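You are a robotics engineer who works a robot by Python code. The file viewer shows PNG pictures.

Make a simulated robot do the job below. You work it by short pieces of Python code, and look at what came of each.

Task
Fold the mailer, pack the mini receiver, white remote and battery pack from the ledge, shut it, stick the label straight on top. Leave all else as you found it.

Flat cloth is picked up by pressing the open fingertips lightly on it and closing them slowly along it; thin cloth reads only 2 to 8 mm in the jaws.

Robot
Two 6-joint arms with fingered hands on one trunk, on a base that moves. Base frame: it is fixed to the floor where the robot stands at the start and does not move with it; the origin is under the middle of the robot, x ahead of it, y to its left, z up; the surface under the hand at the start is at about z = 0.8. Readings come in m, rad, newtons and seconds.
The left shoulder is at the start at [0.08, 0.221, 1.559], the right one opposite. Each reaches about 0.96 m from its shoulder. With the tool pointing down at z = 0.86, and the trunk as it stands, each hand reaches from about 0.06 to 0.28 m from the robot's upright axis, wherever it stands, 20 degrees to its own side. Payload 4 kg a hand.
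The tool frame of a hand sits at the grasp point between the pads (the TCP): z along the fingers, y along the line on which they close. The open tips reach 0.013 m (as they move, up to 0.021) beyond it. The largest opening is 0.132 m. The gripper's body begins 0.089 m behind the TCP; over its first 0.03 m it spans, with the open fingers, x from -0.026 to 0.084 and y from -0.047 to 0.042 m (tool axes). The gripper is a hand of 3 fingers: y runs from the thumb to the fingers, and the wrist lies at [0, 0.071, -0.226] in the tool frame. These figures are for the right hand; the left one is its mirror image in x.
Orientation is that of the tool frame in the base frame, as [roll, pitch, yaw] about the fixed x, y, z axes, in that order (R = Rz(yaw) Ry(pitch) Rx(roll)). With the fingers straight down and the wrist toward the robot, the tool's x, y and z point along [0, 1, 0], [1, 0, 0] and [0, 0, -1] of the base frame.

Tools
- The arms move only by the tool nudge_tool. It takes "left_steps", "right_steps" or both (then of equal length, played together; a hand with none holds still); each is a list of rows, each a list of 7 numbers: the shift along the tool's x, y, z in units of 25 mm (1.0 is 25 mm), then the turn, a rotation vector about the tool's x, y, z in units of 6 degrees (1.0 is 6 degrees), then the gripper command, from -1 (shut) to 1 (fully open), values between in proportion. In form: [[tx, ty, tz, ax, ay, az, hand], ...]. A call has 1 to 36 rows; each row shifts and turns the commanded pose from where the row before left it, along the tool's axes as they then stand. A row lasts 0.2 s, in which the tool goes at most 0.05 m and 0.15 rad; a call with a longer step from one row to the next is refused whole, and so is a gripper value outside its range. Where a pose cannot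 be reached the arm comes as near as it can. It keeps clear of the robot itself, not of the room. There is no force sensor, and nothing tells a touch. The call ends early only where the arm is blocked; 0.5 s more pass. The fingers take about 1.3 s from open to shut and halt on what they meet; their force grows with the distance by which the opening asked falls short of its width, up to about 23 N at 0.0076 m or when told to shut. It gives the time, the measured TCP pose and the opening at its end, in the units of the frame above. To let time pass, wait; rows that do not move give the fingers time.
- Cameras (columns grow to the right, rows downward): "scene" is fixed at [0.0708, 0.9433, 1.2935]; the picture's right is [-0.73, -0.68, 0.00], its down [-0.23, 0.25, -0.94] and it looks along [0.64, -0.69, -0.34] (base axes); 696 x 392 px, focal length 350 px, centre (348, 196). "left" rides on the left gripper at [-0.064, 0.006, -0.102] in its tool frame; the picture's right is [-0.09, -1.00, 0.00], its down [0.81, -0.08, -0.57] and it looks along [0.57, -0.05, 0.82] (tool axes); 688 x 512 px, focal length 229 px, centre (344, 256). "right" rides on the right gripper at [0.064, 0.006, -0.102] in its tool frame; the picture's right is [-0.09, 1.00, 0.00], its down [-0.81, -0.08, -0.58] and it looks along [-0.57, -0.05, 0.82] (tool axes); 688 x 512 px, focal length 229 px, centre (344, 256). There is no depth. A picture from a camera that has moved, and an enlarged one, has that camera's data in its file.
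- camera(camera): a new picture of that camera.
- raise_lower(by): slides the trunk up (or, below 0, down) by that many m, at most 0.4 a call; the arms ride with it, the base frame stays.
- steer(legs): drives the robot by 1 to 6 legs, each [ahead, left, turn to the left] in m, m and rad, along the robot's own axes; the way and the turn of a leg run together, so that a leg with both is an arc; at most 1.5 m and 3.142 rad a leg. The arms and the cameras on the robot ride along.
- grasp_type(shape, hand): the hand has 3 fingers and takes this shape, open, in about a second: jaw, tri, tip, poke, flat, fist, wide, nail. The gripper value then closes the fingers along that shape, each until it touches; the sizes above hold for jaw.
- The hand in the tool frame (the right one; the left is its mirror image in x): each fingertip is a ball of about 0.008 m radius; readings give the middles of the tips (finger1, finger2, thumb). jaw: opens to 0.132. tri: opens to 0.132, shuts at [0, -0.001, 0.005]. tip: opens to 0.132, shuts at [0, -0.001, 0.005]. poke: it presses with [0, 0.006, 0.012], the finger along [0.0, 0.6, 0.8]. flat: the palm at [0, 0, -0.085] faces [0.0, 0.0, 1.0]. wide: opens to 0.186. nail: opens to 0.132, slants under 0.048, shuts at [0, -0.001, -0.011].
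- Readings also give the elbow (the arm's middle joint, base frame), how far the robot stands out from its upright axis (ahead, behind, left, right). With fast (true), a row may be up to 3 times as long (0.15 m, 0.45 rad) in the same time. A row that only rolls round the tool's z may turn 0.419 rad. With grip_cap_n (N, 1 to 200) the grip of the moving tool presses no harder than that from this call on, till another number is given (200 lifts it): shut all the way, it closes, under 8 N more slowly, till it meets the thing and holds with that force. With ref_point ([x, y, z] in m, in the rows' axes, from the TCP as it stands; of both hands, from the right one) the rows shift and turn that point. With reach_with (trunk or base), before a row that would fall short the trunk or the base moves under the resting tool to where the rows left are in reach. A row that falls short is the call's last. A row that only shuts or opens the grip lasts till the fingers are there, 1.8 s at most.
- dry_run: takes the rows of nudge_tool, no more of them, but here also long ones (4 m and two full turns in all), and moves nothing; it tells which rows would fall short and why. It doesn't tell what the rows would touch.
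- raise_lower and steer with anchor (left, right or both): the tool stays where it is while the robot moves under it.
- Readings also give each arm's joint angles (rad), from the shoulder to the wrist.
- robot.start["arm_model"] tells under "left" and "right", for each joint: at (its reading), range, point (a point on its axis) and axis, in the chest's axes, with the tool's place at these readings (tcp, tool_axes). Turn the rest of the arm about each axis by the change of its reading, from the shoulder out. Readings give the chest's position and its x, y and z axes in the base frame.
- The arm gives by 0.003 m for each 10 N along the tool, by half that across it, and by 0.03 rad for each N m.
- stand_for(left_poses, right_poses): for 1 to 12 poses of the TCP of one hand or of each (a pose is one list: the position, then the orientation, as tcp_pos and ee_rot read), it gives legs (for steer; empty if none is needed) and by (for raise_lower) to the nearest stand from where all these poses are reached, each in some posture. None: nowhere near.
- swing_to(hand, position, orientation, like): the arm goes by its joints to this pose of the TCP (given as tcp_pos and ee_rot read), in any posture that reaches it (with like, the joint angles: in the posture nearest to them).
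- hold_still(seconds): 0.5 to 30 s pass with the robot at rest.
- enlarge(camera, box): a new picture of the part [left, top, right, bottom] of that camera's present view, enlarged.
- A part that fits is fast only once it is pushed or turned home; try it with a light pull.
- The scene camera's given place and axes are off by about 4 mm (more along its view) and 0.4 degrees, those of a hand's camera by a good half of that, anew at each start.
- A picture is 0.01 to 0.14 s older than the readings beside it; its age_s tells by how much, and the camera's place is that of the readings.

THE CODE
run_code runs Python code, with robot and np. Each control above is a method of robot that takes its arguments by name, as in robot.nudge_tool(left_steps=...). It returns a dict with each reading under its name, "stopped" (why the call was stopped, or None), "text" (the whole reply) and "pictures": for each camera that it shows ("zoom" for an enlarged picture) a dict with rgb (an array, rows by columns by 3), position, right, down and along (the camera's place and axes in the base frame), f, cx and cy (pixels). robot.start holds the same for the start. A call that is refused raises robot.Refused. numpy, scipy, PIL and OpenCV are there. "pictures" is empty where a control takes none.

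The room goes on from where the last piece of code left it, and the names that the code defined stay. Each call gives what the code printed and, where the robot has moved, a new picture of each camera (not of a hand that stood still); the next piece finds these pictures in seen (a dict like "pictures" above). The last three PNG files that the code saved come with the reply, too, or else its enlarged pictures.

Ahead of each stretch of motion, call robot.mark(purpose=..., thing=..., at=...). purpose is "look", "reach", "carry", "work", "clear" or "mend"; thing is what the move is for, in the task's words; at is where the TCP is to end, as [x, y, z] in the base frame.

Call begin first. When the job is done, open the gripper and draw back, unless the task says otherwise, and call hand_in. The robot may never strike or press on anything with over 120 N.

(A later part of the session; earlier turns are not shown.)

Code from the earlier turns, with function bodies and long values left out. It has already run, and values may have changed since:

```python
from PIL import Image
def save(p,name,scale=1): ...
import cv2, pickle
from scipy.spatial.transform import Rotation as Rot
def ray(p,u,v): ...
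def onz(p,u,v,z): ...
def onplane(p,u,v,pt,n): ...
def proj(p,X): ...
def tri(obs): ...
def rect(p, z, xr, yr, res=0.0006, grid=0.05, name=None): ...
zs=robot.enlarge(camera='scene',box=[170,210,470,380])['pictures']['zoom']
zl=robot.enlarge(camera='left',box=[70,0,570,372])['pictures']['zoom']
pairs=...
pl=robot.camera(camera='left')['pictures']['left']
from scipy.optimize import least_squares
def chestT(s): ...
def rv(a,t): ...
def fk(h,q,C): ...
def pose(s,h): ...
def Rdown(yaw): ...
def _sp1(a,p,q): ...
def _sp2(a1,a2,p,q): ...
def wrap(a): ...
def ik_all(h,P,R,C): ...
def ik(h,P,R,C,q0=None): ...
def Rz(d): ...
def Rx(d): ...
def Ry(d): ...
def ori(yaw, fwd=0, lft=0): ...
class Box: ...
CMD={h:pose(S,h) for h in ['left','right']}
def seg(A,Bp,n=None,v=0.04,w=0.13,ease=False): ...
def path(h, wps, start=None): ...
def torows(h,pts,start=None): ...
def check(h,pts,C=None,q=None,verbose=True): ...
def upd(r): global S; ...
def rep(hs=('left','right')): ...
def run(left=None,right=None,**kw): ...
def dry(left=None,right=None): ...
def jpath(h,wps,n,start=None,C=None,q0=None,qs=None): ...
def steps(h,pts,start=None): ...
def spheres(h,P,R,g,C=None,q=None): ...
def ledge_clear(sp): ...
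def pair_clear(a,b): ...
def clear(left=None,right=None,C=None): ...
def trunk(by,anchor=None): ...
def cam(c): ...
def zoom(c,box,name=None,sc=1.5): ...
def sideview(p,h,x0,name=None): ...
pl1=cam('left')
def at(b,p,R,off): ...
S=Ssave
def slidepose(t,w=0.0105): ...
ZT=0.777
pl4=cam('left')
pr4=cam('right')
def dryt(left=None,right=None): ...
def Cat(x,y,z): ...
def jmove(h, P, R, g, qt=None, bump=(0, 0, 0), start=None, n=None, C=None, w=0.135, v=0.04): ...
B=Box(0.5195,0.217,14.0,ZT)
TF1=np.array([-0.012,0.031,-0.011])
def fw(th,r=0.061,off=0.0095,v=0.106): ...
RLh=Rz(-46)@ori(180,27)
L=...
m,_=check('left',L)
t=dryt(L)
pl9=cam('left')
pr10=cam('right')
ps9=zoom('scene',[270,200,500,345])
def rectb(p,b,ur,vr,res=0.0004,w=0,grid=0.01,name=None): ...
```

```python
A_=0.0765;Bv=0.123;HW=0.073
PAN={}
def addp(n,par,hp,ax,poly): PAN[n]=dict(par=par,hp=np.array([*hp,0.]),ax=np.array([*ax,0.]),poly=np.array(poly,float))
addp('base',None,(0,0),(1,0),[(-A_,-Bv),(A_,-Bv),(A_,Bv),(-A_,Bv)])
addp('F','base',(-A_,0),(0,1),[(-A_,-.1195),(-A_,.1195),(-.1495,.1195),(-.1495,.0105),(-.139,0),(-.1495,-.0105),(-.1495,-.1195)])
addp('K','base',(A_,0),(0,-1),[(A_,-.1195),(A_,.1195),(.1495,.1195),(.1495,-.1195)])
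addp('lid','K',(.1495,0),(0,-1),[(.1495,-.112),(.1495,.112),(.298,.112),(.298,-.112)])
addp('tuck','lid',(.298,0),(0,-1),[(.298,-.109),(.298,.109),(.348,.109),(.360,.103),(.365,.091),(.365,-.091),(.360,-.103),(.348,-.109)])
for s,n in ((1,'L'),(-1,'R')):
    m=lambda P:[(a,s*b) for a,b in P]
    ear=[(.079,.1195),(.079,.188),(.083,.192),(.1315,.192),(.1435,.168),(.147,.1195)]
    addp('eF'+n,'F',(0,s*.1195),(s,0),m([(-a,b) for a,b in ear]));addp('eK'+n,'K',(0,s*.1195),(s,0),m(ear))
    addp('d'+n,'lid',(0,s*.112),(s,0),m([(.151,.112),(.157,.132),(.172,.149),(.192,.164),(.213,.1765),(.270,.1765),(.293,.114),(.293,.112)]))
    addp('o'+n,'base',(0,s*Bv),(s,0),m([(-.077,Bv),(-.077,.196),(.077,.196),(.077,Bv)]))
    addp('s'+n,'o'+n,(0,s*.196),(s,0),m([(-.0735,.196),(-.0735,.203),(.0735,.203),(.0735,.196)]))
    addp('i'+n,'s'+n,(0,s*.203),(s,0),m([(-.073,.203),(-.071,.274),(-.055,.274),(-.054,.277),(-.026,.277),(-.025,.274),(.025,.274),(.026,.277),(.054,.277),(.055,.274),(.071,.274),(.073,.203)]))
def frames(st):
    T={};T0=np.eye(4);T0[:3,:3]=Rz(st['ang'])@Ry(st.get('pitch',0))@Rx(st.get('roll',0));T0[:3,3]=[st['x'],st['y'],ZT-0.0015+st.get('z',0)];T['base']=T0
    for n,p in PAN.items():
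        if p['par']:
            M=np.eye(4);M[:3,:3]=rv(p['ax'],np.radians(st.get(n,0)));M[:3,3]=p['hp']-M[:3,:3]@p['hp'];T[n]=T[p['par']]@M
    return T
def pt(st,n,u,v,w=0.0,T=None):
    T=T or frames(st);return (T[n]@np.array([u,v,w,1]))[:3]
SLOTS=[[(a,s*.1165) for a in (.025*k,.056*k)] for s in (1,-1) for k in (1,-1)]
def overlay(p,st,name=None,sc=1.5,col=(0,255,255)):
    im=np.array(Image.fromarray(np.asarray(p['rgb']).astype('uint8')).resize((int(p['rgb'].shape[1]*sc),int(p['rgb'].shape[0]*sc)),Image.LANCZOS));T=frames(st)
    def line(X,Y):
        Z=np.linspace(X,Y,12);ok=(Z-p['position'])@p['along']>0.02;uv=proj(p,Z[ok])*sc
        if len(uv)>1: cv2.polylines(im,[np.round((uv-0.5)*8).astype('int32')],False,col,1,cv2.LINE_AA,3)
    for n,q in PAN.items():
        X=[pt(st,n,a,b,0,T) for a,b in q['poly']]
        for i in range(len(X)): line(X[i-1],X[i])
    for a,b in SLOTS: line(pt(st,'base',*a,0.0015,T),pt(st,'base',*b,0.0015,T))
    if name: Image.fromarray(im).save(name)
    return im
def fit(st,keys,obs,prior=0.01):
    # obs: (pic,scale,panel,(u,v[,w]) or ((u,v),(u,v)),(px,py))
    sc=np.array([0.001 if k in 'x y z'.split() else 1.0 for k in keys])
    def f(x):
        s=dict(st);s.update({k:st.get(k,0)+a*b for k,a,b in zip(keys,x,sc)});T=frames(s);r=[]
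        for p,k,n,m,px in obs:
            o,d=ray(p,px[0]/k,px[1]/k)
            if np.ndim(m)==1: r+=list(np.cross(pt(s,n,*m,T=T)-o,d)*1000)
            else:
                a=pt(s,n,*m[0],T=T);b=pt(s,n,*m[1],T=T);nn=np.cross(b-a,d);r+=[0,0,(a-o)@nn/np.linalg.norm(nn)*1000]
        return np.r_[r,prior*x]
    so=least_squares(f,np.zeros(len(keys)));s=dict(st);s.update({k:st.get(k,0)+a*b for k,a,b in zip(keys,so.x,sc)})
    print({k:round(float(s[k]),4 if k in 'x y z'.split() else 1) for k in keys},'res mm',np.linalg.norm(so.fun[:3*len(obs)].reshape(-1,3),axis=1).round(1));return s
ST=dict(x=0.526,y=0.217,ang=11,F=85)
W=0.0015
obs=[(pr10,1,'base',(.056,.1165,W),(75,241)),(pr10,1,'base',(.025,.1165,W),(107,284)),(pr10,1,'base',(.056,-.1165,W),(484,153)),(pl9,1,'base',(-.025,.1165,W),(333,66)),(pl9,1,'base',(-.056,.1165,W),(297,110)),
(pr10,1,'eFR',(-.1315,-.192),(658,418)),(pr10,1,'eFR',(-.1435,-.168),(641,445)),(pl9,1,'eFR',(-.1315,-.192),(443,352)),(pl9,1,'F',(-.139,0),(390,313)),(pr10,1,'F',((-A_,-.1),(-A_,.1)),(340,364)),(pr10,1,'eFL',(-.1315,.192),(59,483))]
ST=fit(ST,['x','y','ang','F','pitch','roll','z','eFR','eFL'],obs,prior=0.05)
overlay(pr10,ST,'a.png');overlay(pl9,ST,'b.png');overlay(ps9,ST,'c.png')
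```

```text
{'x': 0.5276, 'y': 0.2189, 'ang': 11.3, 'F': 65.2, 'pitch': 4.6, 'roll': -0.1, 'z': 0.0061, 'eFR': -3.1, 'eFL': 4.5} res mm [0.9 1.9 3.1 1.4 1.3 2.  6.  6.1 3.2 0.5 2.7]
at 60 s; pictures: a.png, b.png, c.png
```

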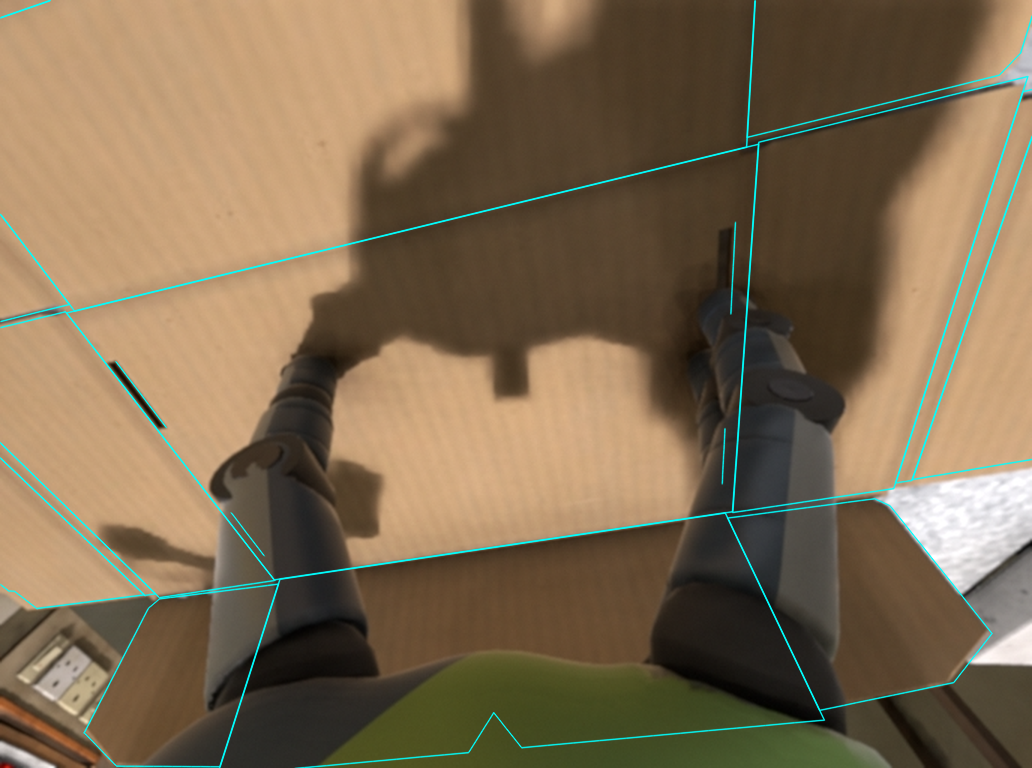

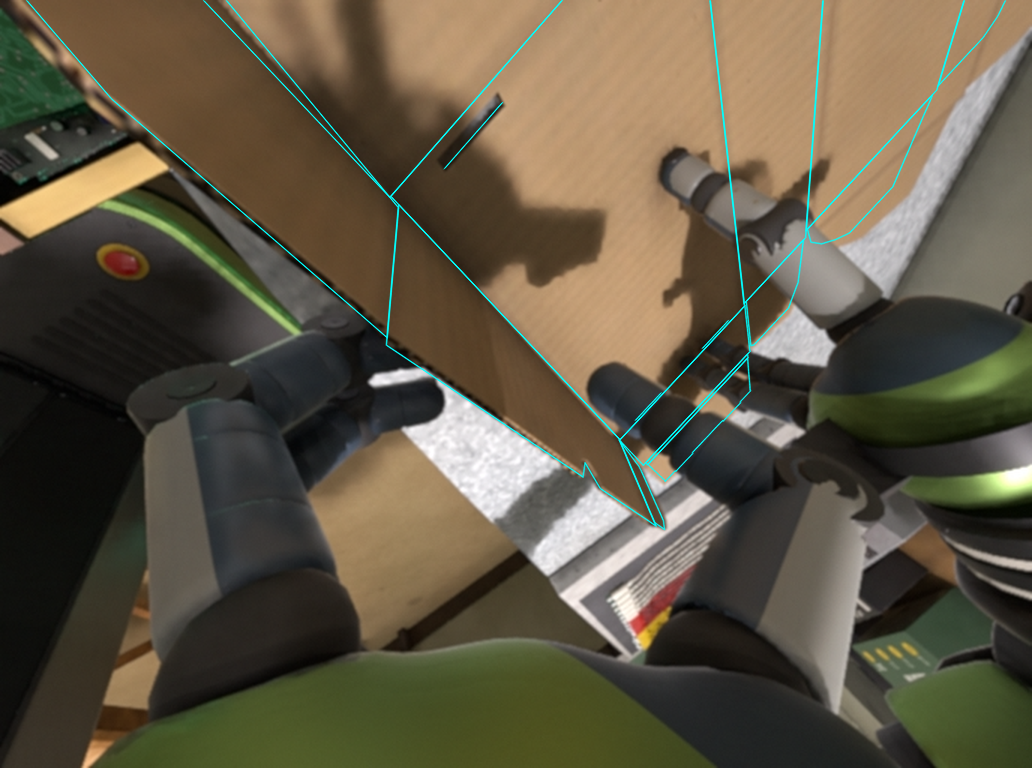

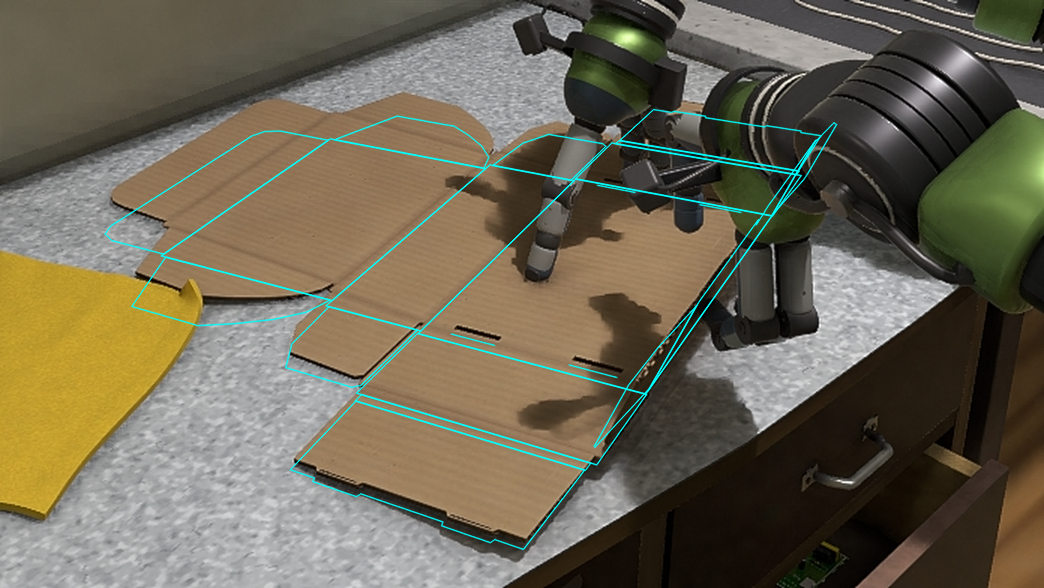

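```python
B=Box(0.5276,0.2189,11.3,ZT)
print(B.inv(CMD['left'][0]+CMD['left'][1]@TF1))
RLh=B.R.T@CMD['left'][1]
def fw2(th,du=0,**k): return np.array(fw(th,**k))+[du,0,0]
L=path('left',[(*at(B,fw2(th,du,r=0.059,off=0.011,v=0.106),RLh,TF1),0.046,dict(n=1)) for th,du in [(85,0),(92,0.001),(99,0.002),(106,0.003),(113,0.004),(120,0.005)]])
m,_=check('left',L);o=clear(L)
Pp,Rp=CMD['right']
robot.mark(purpose='work',thing='mailer front wall',at=[float(x) for x in L[-1][0]])
run(L,path('right',[(Pp-[0,0,0.002],Rp,0.132,dict(n=1))]));print(S['left_fingertips'])
pl10=cam('left');pr11=cam('right');ps10=zoom('scene',[270,200,500,345],'a.png')
```

```text
[-0.0992  0.1016  0.0585]
left rows 6 min margin 0.44 at 0 max dq 0.04 q end [-0.13 -0.2   0.    2.    0.59 -0.76  2.52]
clear ledgeL,ledgeR,pair,zL,zR [0.293 0.149 0.031 0.81  0.773] at [5 0 5 5 0]
left P [0.4768 0.2855 0.837 ] err mm [-0.8  0.2  0.6] rot deg [-0.2  0.1 -0. ] w 0.0457
right P [0.5601 0.1863 0.7915] err mm [ 3.1 -1.   6.5] rot deg [ 0.1 -0.3 -0.6] w 0.1309
[[-0.0118, 0.0286, -0.0114], [0.0122, 0.0307, -0.0116], [-0.0001, -0.0318, -0.011]]
at 62 s; pictures: scene, right, left, a.png
```

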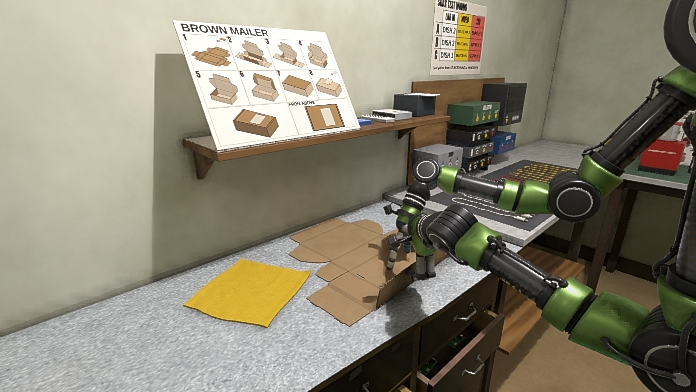

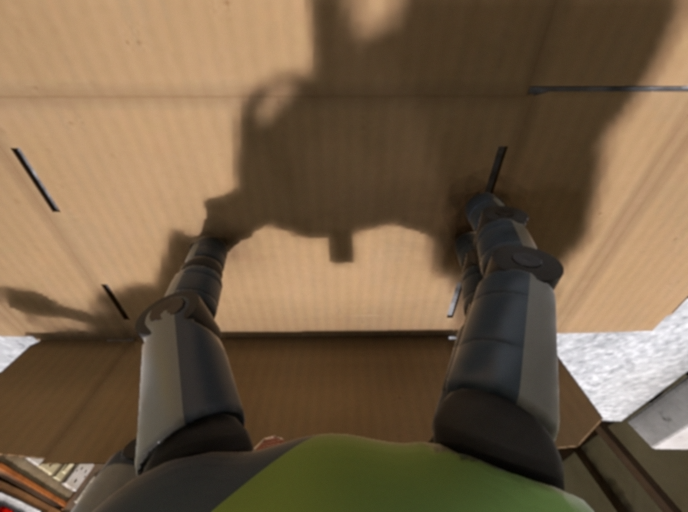

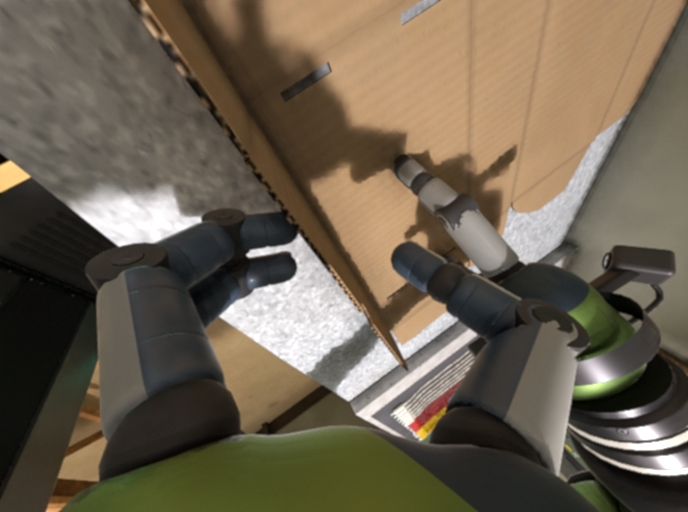

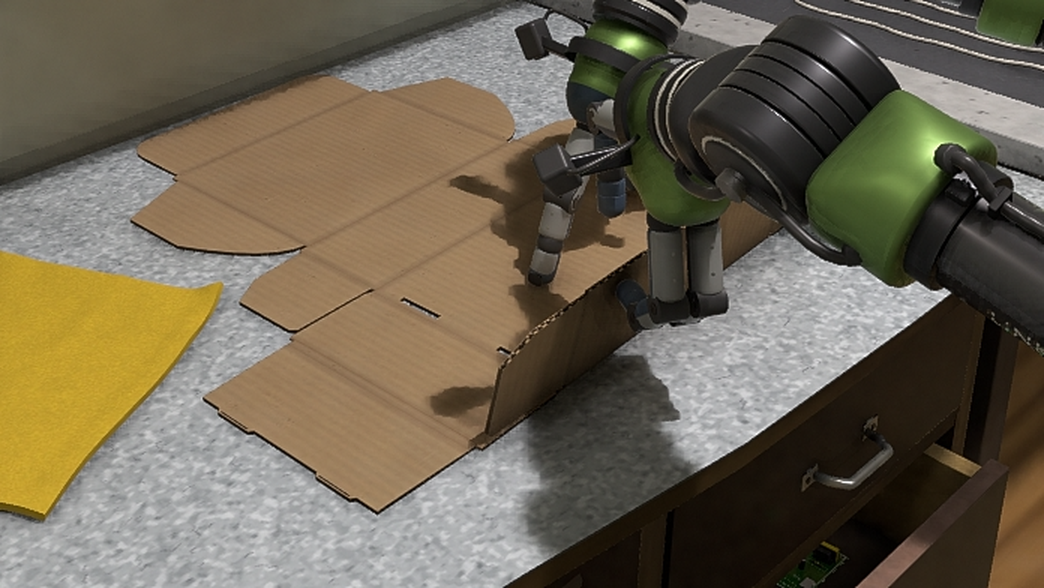

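```python
obs=[(pr11,1,'base',(.056,.1165,W),(15,149)),(pr11,1,'base',(.025,.1165,W),(56,210)),(pr11,1,'base',(.056,-.1165,W),(503,147)),(pr11,1,'base',(-.025,.1165,W),(105,285)),(pr11,1,'base',(-.056,.1165,W),(126,318)),(pr11,1,'base',(-.056,-.1165,W),(450,316)),
(pl10,1,'base',(-.025,.1165,W),(329,67)),(pl10,1,'base',(-.056,.1165,W),(283,96)),(pl10,1,'base',(.025,.1165,W),(403,19)),
(pr11,1,'eFR',(-.1315,-.192),(601,423)),(pr11,1,'eFR',(-.1435,-.168),(578,446)),(pl10,1,'eFR',(-.1315,-.192),(408,368)),(pl10,1,'F',((-.1495,0.05),(-.1495,.1)),(320,252)),(pr11,1,'iR',(-.071,-.274),(655,329))]
ST=fit(dict(ST,x=0.55,y=0.22,ang=2,F=88,pitch=0,roll=0,z=0,eFR=0,eFL=0),['x','y','ang','F','pitch','roll','z'],obs[:-1],prior=0.05)
overlay(pr11,ST,'a.png');overlay(pl10,ST,'b.png');overlay(ps10,ST,'c.png');print(S['right_fingertips'])
```

```text
{'x': 0.5502, 'y': 0.226, 'ang': -1.2, 'F': 81.3, 'pitch': 0.2, 'roll': 0.0, 'z': 0.001} res mm [2.2 1.1 1.5 1.6 0.9 2.2 1.1 1.7 1.5 2.4 1.5 3.  0.7]
[[0.0119, 0.0736, 0.0048], [-0.0123, 0.0731, 0.0059], [0.0003, -0.0742, 0.0042]]
at 62 s; pictures: a.png, b.png, c.png
```

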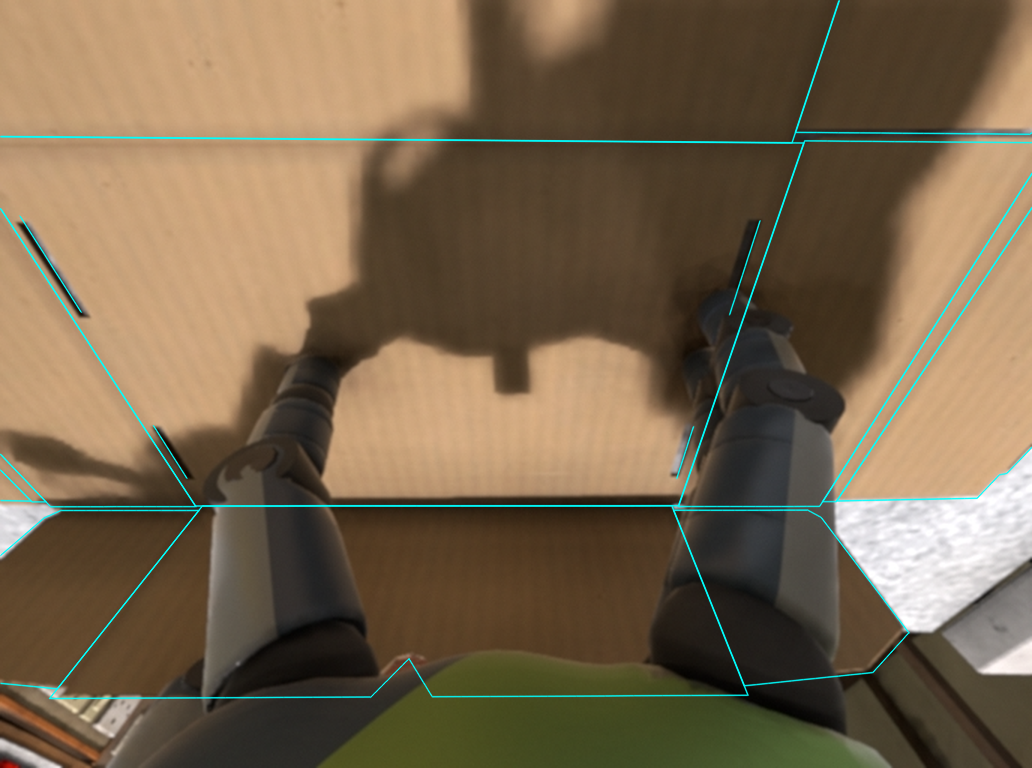

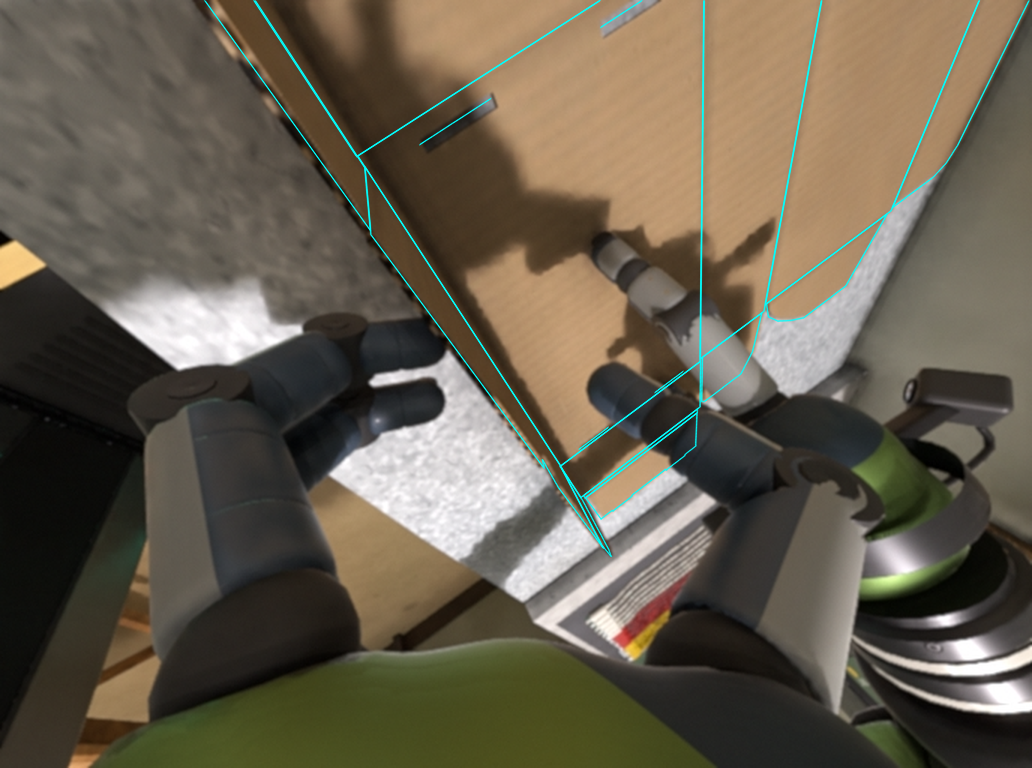

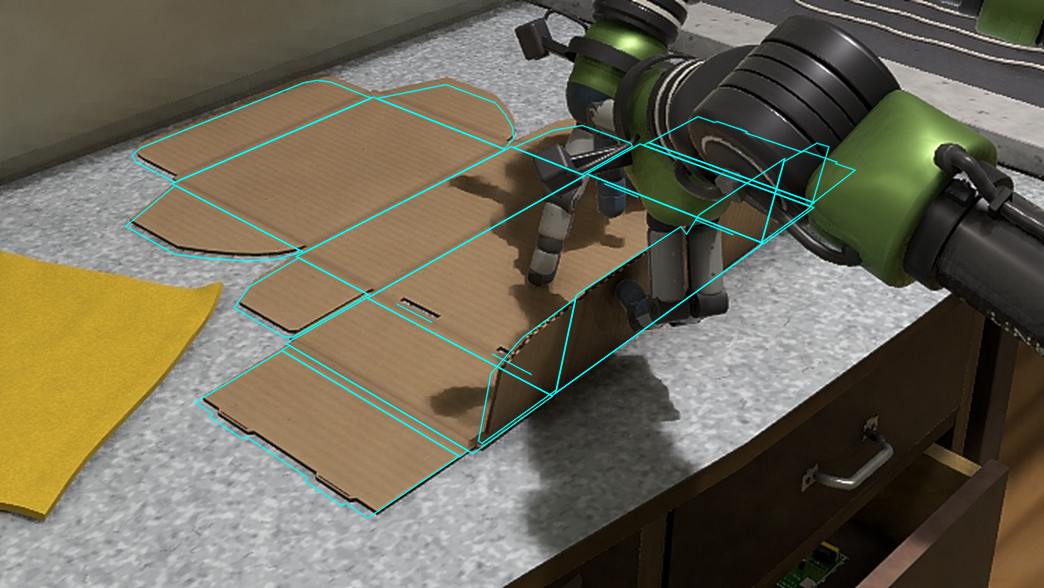

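```python
CORR={'scene':np.zeros(6),'left':np.zeros(6),'right':np.zeros(6)}
def corr(p,c,K=None):
    k=(K or CORR)[c];M=np.c_[p['right'],p['down'],p['along']];M2=M@Rot.from_rotvec(k[:3]).as_matrix();q=dict(p)
    q.update(position=np.array(p['position'])+M@k[3:],right=M2[:,0],down=M2[:,1],along=M2[:,2]);return q
def fromrect(p,z,xt,yl,res,c,r): return tuple(proj(p,[xt-r*res,yl-c*res,z]))
def fromb(p,b,ut,vl,res,c,r): return tuple(proj(p,b.p(ut-r*res,vl-c*res,0)))
O=[]  # state, cam, pic, panel, (u,v,w), px
sl=[(.056,.1165),(.025,.1165),(-.025,.1165),(-.056,.1165),(.056,-.1165),(.025,-.1165),(-.025,-.1165),(-.056,-.1165)]
for (a,b),m in zip(pairs[:8],sl):
    O+=[(0,'scene',zs,'base',(*m,W),a),(0,'left',zl,'base',(*m,W),(b[0]/1.5,b[1]/1.5))]
O+=[(0,'scene',zs,'iL',(-.071,.274,W),(331,332)),(0,'scene',zs,'eFR',(-.1315,-.192,W),(642,126)),(0,'scene',zs,'dR',(.27,-.1765,W),(384,42)),(0,'scene',zs,'iR',(.071,-.274,W),(531,56)),(0,'scene',zs,'iR',(-.071,-.274,W),(624,86)),(0,'scene',zs,'eFL',(-.1315,.192,W),(449,309)),
 (0,'left',zl,'iL',(-.071,.274,W),(685/1.5,689/1.5)),(0,'left',zl,'eFR',(-.1315,-.192,W),(650,101/1.5)),(0,'left',zl,'dR',(.27,-.1765,W),(163/1.5,112/1.5))]
b1=Box(0.5715,0.341,3.5,ZT)
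for n,m,c in [('base',sl[0],(374,269)),('base',sl[2],(374,431)),('base',sl[3],(374,493)),('base',sl[4],(839,269)),('base',sl[5],(839,331)),('iL',(-.071,.274),(56,523)),('iR',(-.071,-.274),(1151,520)),('F',(-.139,0),(607,657))]:
    O.append((0,'left',pl1,n,(*m,W),fromb(pl1,b1,0.19,0.30,0.0005,*c)))
b4=Box(0.530,0.2235,4.6,ZT)
for n,m,c in [('base',sl[4],(418,334)),('base',sl[7],(419,614)),('iR',(-.071,-.274),(811,649)),('iR',(.071,-.274),(811,294)),('eFR',(-.1315,-.192),(608,801)),('eKR',(.1315,-.192),(607,147)),('F',(-.139,0),(126,822))]:
    O.append((1,'right',pr4,n,(*m,W),fromb(pr4,b4,0.19,0.05,0.0004,*c)))
for n,m,c in [('base',sl[4],(786,249)),('base',sl[5],(790,311)),('base',sl[6],(799,410)),('base',sl[7],(804,473)),('base',sl[2],(329,449)),('base',sl[3],(334,510)),('iR',(-.071,-.274),(1118,476))]:
    O.append((1,'left',pl4,n,(*m,W),fromrect(pl4,ZT,0.72,0.5,0.0005,*c)))
for o_ in obs[:9]: O.append((2,'right' if o_[0] is pr11 else 'left',o_[0],o_[2],o_[3],o_[4]))
for n,m,c in [('base',sl[0],(403,299)),('base',sl[1],(438,315)),('iL',(.071,.274),(204,398)),('iL',(-.071,.274),(380,510)),('dL',(.27,.1765),(131,221)),('dR',(.27,-.1765),(447,78)),('eKL',(.1315,.192),(240,304))]:
    O.append((2,'scene',ps10,n,(*m,W),(c[0]/1.5,c[1]/1.5)))
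def zpx(box,u,v,sc=1.5,Wd=688,Hd=512):
    k=min(Wd/(box[2]-box[0]),Hd/(box[3]-box[1]));return ((box[0]+box[2])/2+(u/sc-Wd/2)/k,(box[1]+box[3])/2+(v/sc-Hd/2)/k)
def toolcam(p,P,R): return dict(p,position=R.T@(p['position']-P),right=R.T@p['right'],down=R.T@p['down'],along=R.T@p['along'])
TCAM={'left':toolcam(pl10,*pose(S,'left')),'right':toolcam(pr11,*pose(S,'right'))}
FT=[('right',(0.012,0.031,-0.0108),zpx([230,190,500,330],664,279)),('right',(-0.0116,0.0314,-0.0111),zpx([230,190,500,330],654,424)),('right',(-0.0009,-0.0322,-0.0125),zpx([230,190,500,330],183,388)),('left',(0.0122,0.0307,-0.0116),(422/1.5,401/1.5)),('left',(0,-0.0318,-0.011),(610/1.5,386/1.5))]
st0=[dict(x=.572,y=.338,ang=3.5),dict(x=.530,y=.222,ang=4.6),dict(x=.550,y=.226,ang=-1.2)]
def unp(x):
    K={c:np.r_[x[6*i:6*i+3]*np.radians(a),x[6*i+3:6*i+6]*b] for i,(c,a,b) in enumerate([('scene',.3,.004),('left',.2,.002),('right',.2,.002)])}
    return K,[dict(x=s['x']+x[18+3*i]*.001,y=s['y']+x[19+3*i]*.001,ang=s['ang']+x[20+3*i]) for i,s in enumerate(st0)]
def f(x):
    K,sts=unp(x);Ts=[frames(s) for s in sts];r=[]
    for i,c,p,n,m,px in O:
        o,d=ray(corr(p,c,K),*px);r+=list(np.cross(pt(sts[i],n,*m,T=Ts[i])-o,d)/0.0008)
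    for c,X,px in FT:
        o,d=ray(corr(TCAM[c],c,K),*px);r+=list(np.cross(np.array(X)-o,d)/0.0007)
    return np.r_[r,x[:18]]
so=least_squares(f,np.zeros(27),loss='soft_l1');CORR,sts=unp(so.x);print({c:np.r_[np.degrees(k[:3]),k[3:]*1000].round(2) for c,k in CORR.items()},sts)
print((np.linalg.norm(so.fun[:-18].reshape(-1,3),axis=1)*0.8).round(1),(np.linalg.norm(f(np.zeros(27))[:-18].reshape(-1,3),axis=1)*0.8).round(1)[-5:])
def cam(c): return corr(robot.camera(camera=c)['pictures'][c],c)
def zoom(c,box,name=None,sc=1.5):
    p=robot.enlarge(camera=c,box=box)['pictures']['zoom']
    if name: save(p,name,sc)
    return corr(p,c)
ST=dict(sts[2],F=82)
overlay(cam('right'),ST,'a.png');overlay(zoom('scene',[270,200,500,345]),ST,'c.png')
```

```text
{'scene': array([-0.06, -0.19,  0.41, -0.6 ,  2.7 ,  1.11]), 'left': array([ 0.14,  0.42,  0.07, -0.82,  0.93,  0.46]), 'right': array([ 0.28, -0.26,  0.1 ,  2.73, -1.29, -2.08])} [{'x': np.float64(0.5715190992445113), 'y': np.float64(0.33637363979491935), 'ang': np.float64(3.554675639061956)}, {'x': np.float64(0.5295827943668043), 'y': np.float64(0.21878617557328844), 'ang': np.float64(4.5239668114304585)}, {'x': np.float64(0.5527778829117426), 'y': np.float64(0.22509668170178918), 'ang': np.float64(-0.6231800890431363)}]
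[0.4 0.6 0.8 0.6 0.2 0.3 0.9 0.9 0.6 0.1 0.4 0.7 1.2 0.3 0.9 0.7 0.7 0.9 2.1 1.9 1.1 0.4 0.7 1.1 1.6 0.8 0.4 0.2 0.7 0.9 0.5 0.5 0.5 0.4 0.6 0.9 0.4 0.3 0.5
 0.4 0.4 0.2 0.6 0.6 0.1 0.6 1.1 1.3 0.8 1.7 0.8 1.1 0.2 0.8 0.3 1.3 0.3 1.2 0.7 0.2 0.9 0.5 1.3 1.  2.5 4.2 1.6 0.8] [4.4 4.5 2.1 2.  1.6]
at 62 s; pictures: a.png, c.png
```

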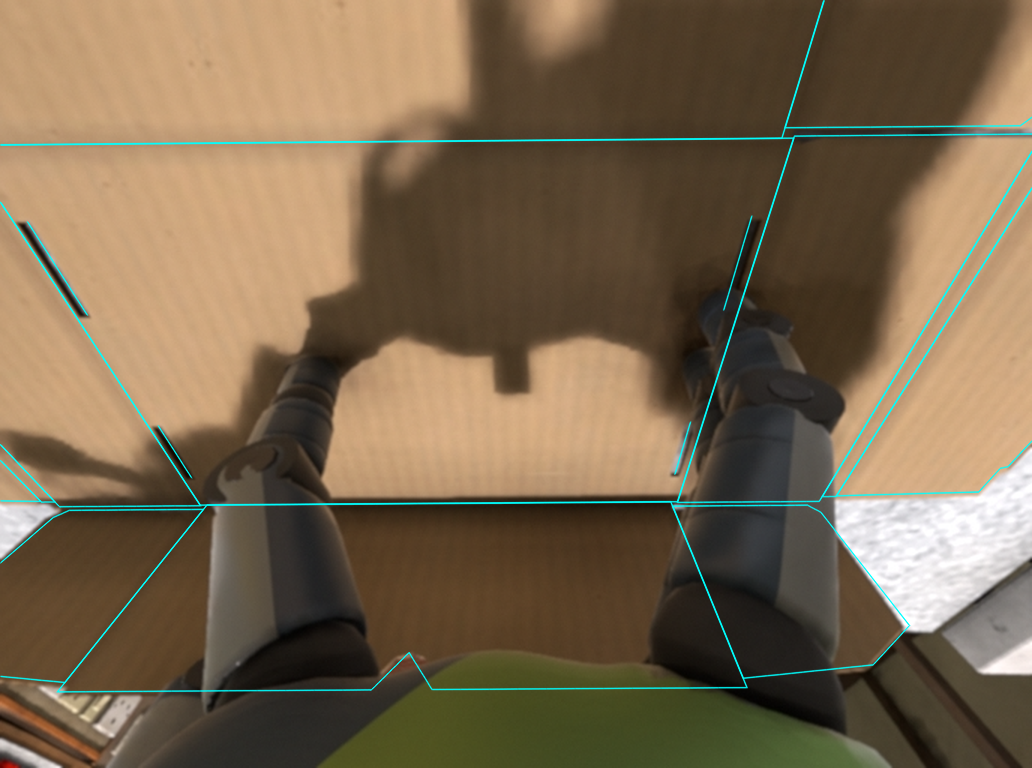

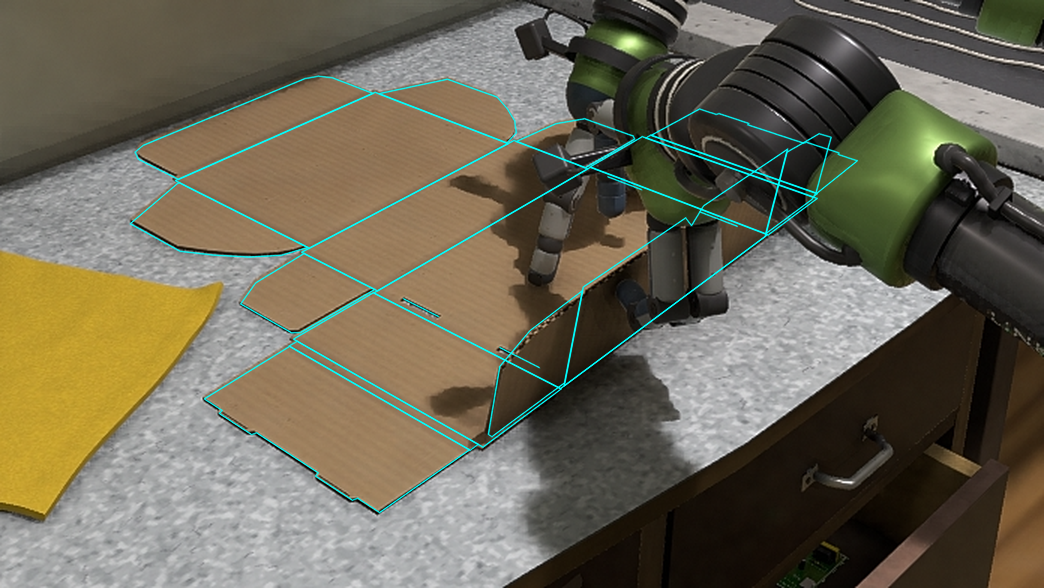

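```python
def BX(st): return Box(st['x'],st['y'],st['ang'],ZT)
def hand_pts(h,shape,g):
    # sphere model in the tool frame (right hand; x mirrored for the left)
    t=g/2+0.0085;L=[(0,0.071,-0.226,0.052),(0,0.035,-0.183,0.04),(0,0.014,-0.122,0.033),(0,-0.014,-0.122,0.033),(0.068,0.006,-0.114,0.021),(0.045,0.005,-0.135,0.012),(-0.034,0,-0.125,0.014)]
    nail=shape=='nail' and g<0.052
    tz=-0.011 if nail else 0.005
    for x,s in ((0.012,1),(-0.012,1),(0,-1)):
        sl=np.radians((66 if s>0 else 45) if nail else np.interp(g,[0,0.08,0.132],[30,27,-15]))
        tip=np.array([t,tz]);d=np.array([-np.sin(sl),np.cos(sl)]);dip=tip-0.0195*d;base=np.array([0.028,-0.092]);l1,l2=(0.056,0.033) if s>0 else (0.060,0.030)
        e=dip-base;D=min(np.linalg.norm(e),l1+l2-1e-4);e=e/np.linalg.norm(e);a=(l1*l1-l2*l2+D*D)/(2*D);pip=base+a*e+np.sqrt(max(l1*l1-a*a,0))*np.array([e[1],-e[0]])
        nl=tip+0.008*d+0.007*np.array([d[1],-d[0]])
        for p_,r in [(tip,.008),((tip+dip)/2,.008),(dip,.0095),((dip+pip)/2,.0095),(pip,.0115),(pip*.67+base*.33,.0105),(pip*.33+base*.67,.0105),(base,.013),(nl,.0015)]: L.append((x,s*p_[0],p_[1],r))
    A=np.array(L);A[:,0]*=(1 if h=='right' else -1);return A
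def spheres(h,P,R,g,C=None,q=None,shape=None):
    A=hand_pts(h,shape or S[h+'_shape'],g);out=np.c_[A[:,:3]@R.T+P,A[:,3]]
    C=chestT(S) if C is None else C
    pts=fk(h,ik(h,P,R,C,q if q is not None else np.array(S[h+'_joint angles']))[0],C)[2]
    return np.r_[out,[np.r_[pts[5]+(pts[3]-pts[5])*a,0.042+0.018*a] for a in np.linspace(0.15,1,7)]]
def poly_dist(P,poly):
    # distance of 2D points to a polygon (0 inside)
    a=poly;b=np.roll(poly,-1,0);e=b-a;t=np.clip(((P[:,None]-a)*e).sum(2)/(e*e).sum(1),0,1);d=np.linalg.norm(P[:,None]-a-t[...,None]*e,axis=2).min(1)
    c=((a[:,1]>P[:,None,1])!=(b[:,1]>P[:,None,1]))&(P[:,None,0]<e[:,0]*(P[:,None,1]-a[:,1])/(e[:,1]+1e-12)+a[:,0]);return np.where(c.sum(1)%2==1,0,d)
def box_clear(sp,st):
    T=frames(st);o={}
    for n,q in PAN.items():
        X=(sp[:,:3]-T[n][:3,3])@T[n][:3,:3];d=np.hypot(poly_dist(X[:,:2],q['poly']),X[:,2])-sp[:,3]-0.0015;o[n]=(d.min(),int(d.argmin()))
    return o
def bclear(h,pts,st,lim=0.008,shape=None):
    best={}
    for i,p in enumerate(pts):
        s=st[i] if isinstance(st,list) else st
        for n,(d,k) in box_clear(spheres(h,*p,shape=shape),s).items():
            if d<best.get(n,(9,))[0]: best[n]=(d,i,k)
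    print(h,'near:',{n:'%.0fmm row%d sph%d'%(d*1000,i,k) for n,(d,i,k) in best.items() if d<lim})
B=BX(ST);print(B.inv(CMD['left'][0]+CMD['left'][1]@TF1))
R0_=B.R.T@CMD['left'][1]
L=path('left',[(*at(B,fw2(th,du,r=0.060,off=0.011,v=0.106),Rz(a)@R0_,TF1),g,dict(n=1)) for th,du,a,g in [(89,0.001,2,.044),(96,0.002,4,.042),(103,0.003,6,.04),(110,0.004,8,.038),(118,0.005,10,.036)]])
m,_=check('left',L);o=clear(L);bclear('right',[(*pose(S,'right'),0.132)],dict(ST,F=120))
if m>0.05 and o[:,2].min()>0.003:
    robot.mark(purpose='work',thing='mailer front wall',at=[float(x) for x in L[-1][0]])
    run(L);print(S['left_fingertips'])
    pl11=cam('left');pr12=cam('right');ps11=zoom('scene',[270,200,500,345]);overlay(ps11,dict(ST,F=115),'a.png')
```

```text
[-0.0974  0.0866  0.0551]
left rows 5 min margin 0.26 at 4 max dq 0.06 q end [-0.12 -0.11  0.    1.91  0.38 -0.69  2.74]
clear ledgeL,ledgeR,pair,zL,zR [0.248 0.148 0.041 0.825 0.771] at [4 0 4 0 0]
right near: {'base': '0mm row0 sph25', 'oR': '2mm row0 sph24'}
left P [0.5262 0.3092 0.8393] err mm [-0.4  0.9  1.4] rot deg [ 0.  -0.1 -0. ] w 0.0361
[[-0.0124, 0.027, -0.0098], [0.0119, 0.0252, -0.0108], [-0.0001, -0.0271, -0.0122]]
at 63 s; pictures: scene, left, a.png
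```

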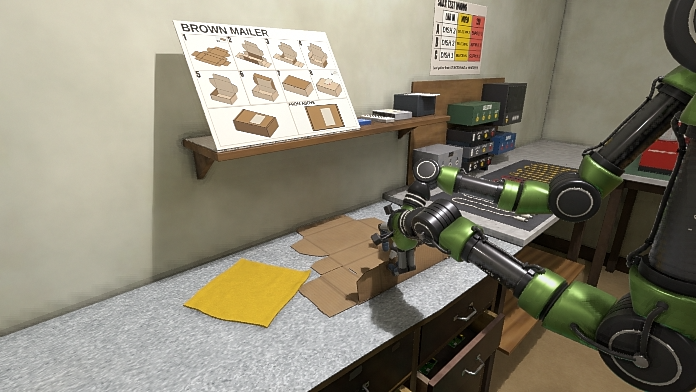

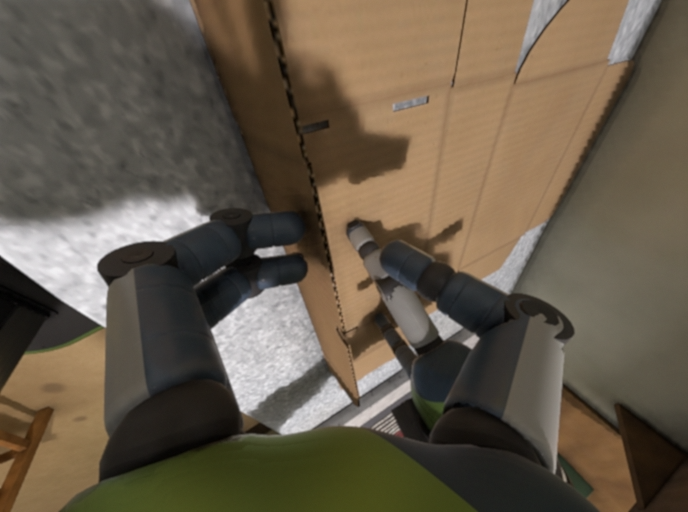

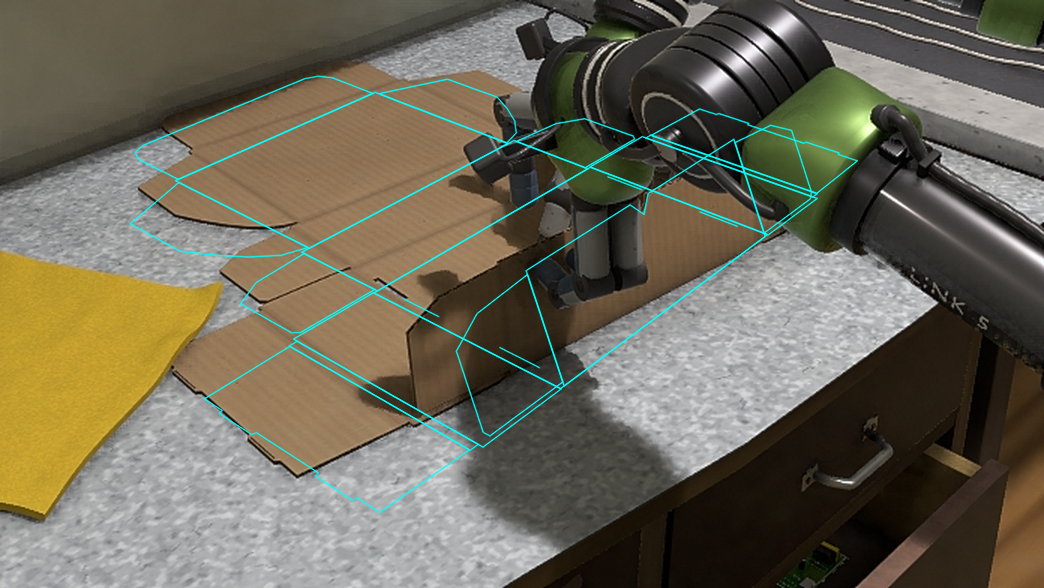

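```python
obs=[(ps11,1.5,'iL',(.071,.274,W),(172,371)),(ps11,1.5,'iL',(-.071,.274,W),(298,475)),(ps11,1.5,'eKL',(.1315,.192,W),(220,271)),(ps11,1.5,'base',(.056,.1165,W),(377,279)),(ps11,1.5,'dL',(.27,.1765,W),(139,187)),(ps11,1.5,'eFL',(-.1315,.192),(408,331)),(ps11,1.5,'eFL',(-.1435,.168),(438,298)),(ps11,1.5,'dR',(.27,-.1765,W),(475,71)),
(pl11,1,'base',(.025,.1165,W),(393,107)),(pl11,1,'base',(.056,.1165,W),(427,100)),(pl11,1,'base',(-.025,.1165,W),(328,123)),(pl11,1,'F',((-.1495,0.05),(-.1495,.1)),(322,222)),(pl11,1,'eFR',(-.1315,-.192),(359,404)),(ps11,1.5,'tuck',(.352,.108),(162,126))]
ST=fit(dict(ST,x=.57,ang=-9,F=100),['x','y','ang','F','K','lid','tuck','eFL'],obs,prior=0.05)
overlay(ps11,ST,'a.png');overlay(pr12,ST,'b.png');rep();print(S['right_fingertips'])
```

```text
{'x': 0.567, 'y': 0.2271, 'ang': -7.6, 'F': 101.7, 'K': 1.6, 'lid': -1.9, 'tuck': 3.7, 'eFL': 2.6} res mm [8.6 3.2 1.2 0.9 2.5 0.6 0.1 2.1 1.3 0.5 1.8 0.9 3.6 3.4]
left P [0.5262 0.3092 0.8393] err mm [-0.4  0.9  1.4] rot deg [ 0.  -0.1 -0. ] w 0.0361
right P [0.5601 0.186  0.7911] err mm [ 3.1 -1.3  6.1] rot deg [ 0.4 -0.4 -0.8] w 0.1319
[[0.0119, 0.0736, 0.0048], [-0.0115, 0.075, 0.0048], [0.0011, -0.0751, 0.0039]]
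at 63 s; pictures: a.png, b.png
```

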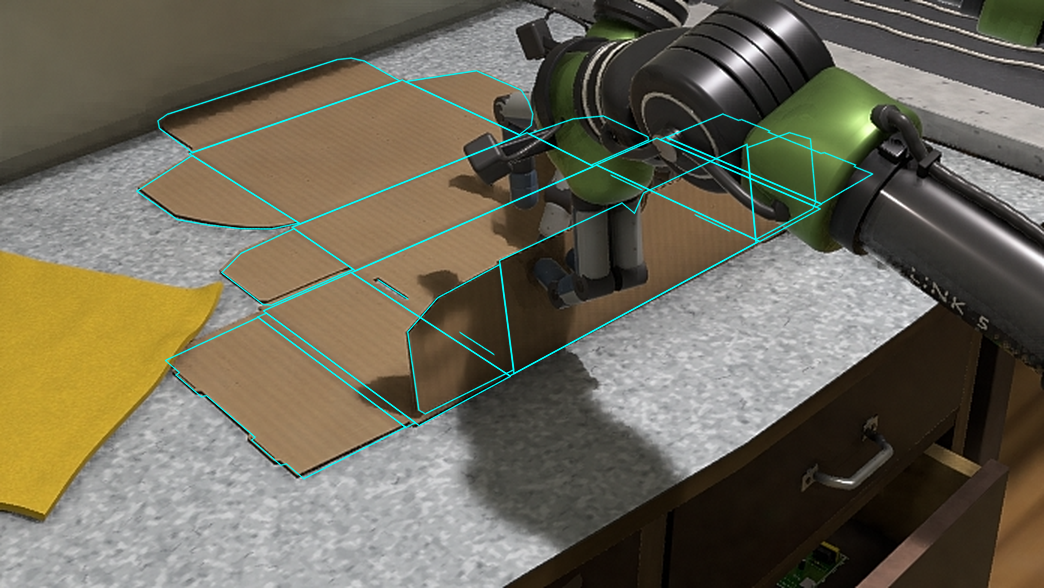

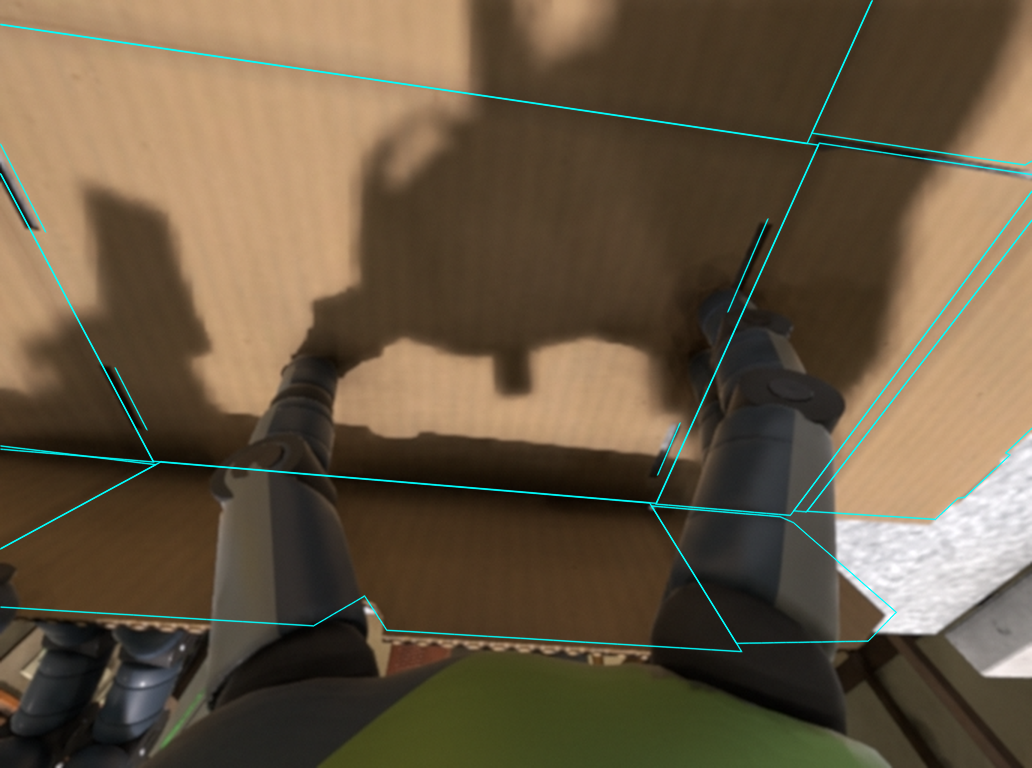

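```python
B=BX(ST);p0=B.inv(CMD['left'][0]+CMD['left'][1]@TF1);print(p0)
R0_=B.R.T@CMD['left'][1]
L=path('left',[(*at(B,fw2(th,du,r=0.061,off=0.011,v=0.10),R0_,TF1),0.036,dict(n=1)) for th,du in [(109,0.001),(116,0.002),(123,0.003)]])
m,_=check('left',L);o=clear(L);bclear('right',[(*pose(S,'right'),0.132)],dict(ST,F=123))
if m>0.05 and o[:,2].min()>0.003:
    robot.mark(purpose='work',thing='mailer front wall',at=[float(x) for x in L[-1][0]])
    run(L);ps12=zoom('scene',[270,200,500,345]);overlay(ps12,dict(ST,F=120),'a.png')
    L=path('left',[(*at(B,fw2(th,0,r=0.061,off=0.011,v=0.095),R0_,TF1),g,dict(n=2)) for th,g in [(100,0.042),(76,0.046)]])
    run(L);ps13=zoom('scene',[270,200,500,345]);overlay(ps13,dict(ST,F=90),'b.png')
```

```text
[-0.0795  0.0948  0.0566]
left rows 3 min margin 0.28 at 0 max dq 0.05 q end [-0.11 -0.03  0.    1.83  0.4  -0.69  2.72]
clear ledgeL,ledgeR,pair,zL,zR [0.23  0.148 0.044 0.824 0.771] at [2 0 2 2 0]
right near: {'base': '0mm row0 sph25', 'F': '6mm row0 sph29', 'oR': '1mm row0 sph24'}
left P [0.5566 0.3097 0.8381] err mm [-0.4  0.2  1.2] rot deg [ 0.  -0.1 -0. ] w 0.0358
left P [0.5046 0.3105 0.8355] err mm [ 0.2 -1.  -0.8] rot deg [-0.1 -0.3 -0.2] w 0.0463
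at 66 s; pictures: scene, left, a.png, b.png
```

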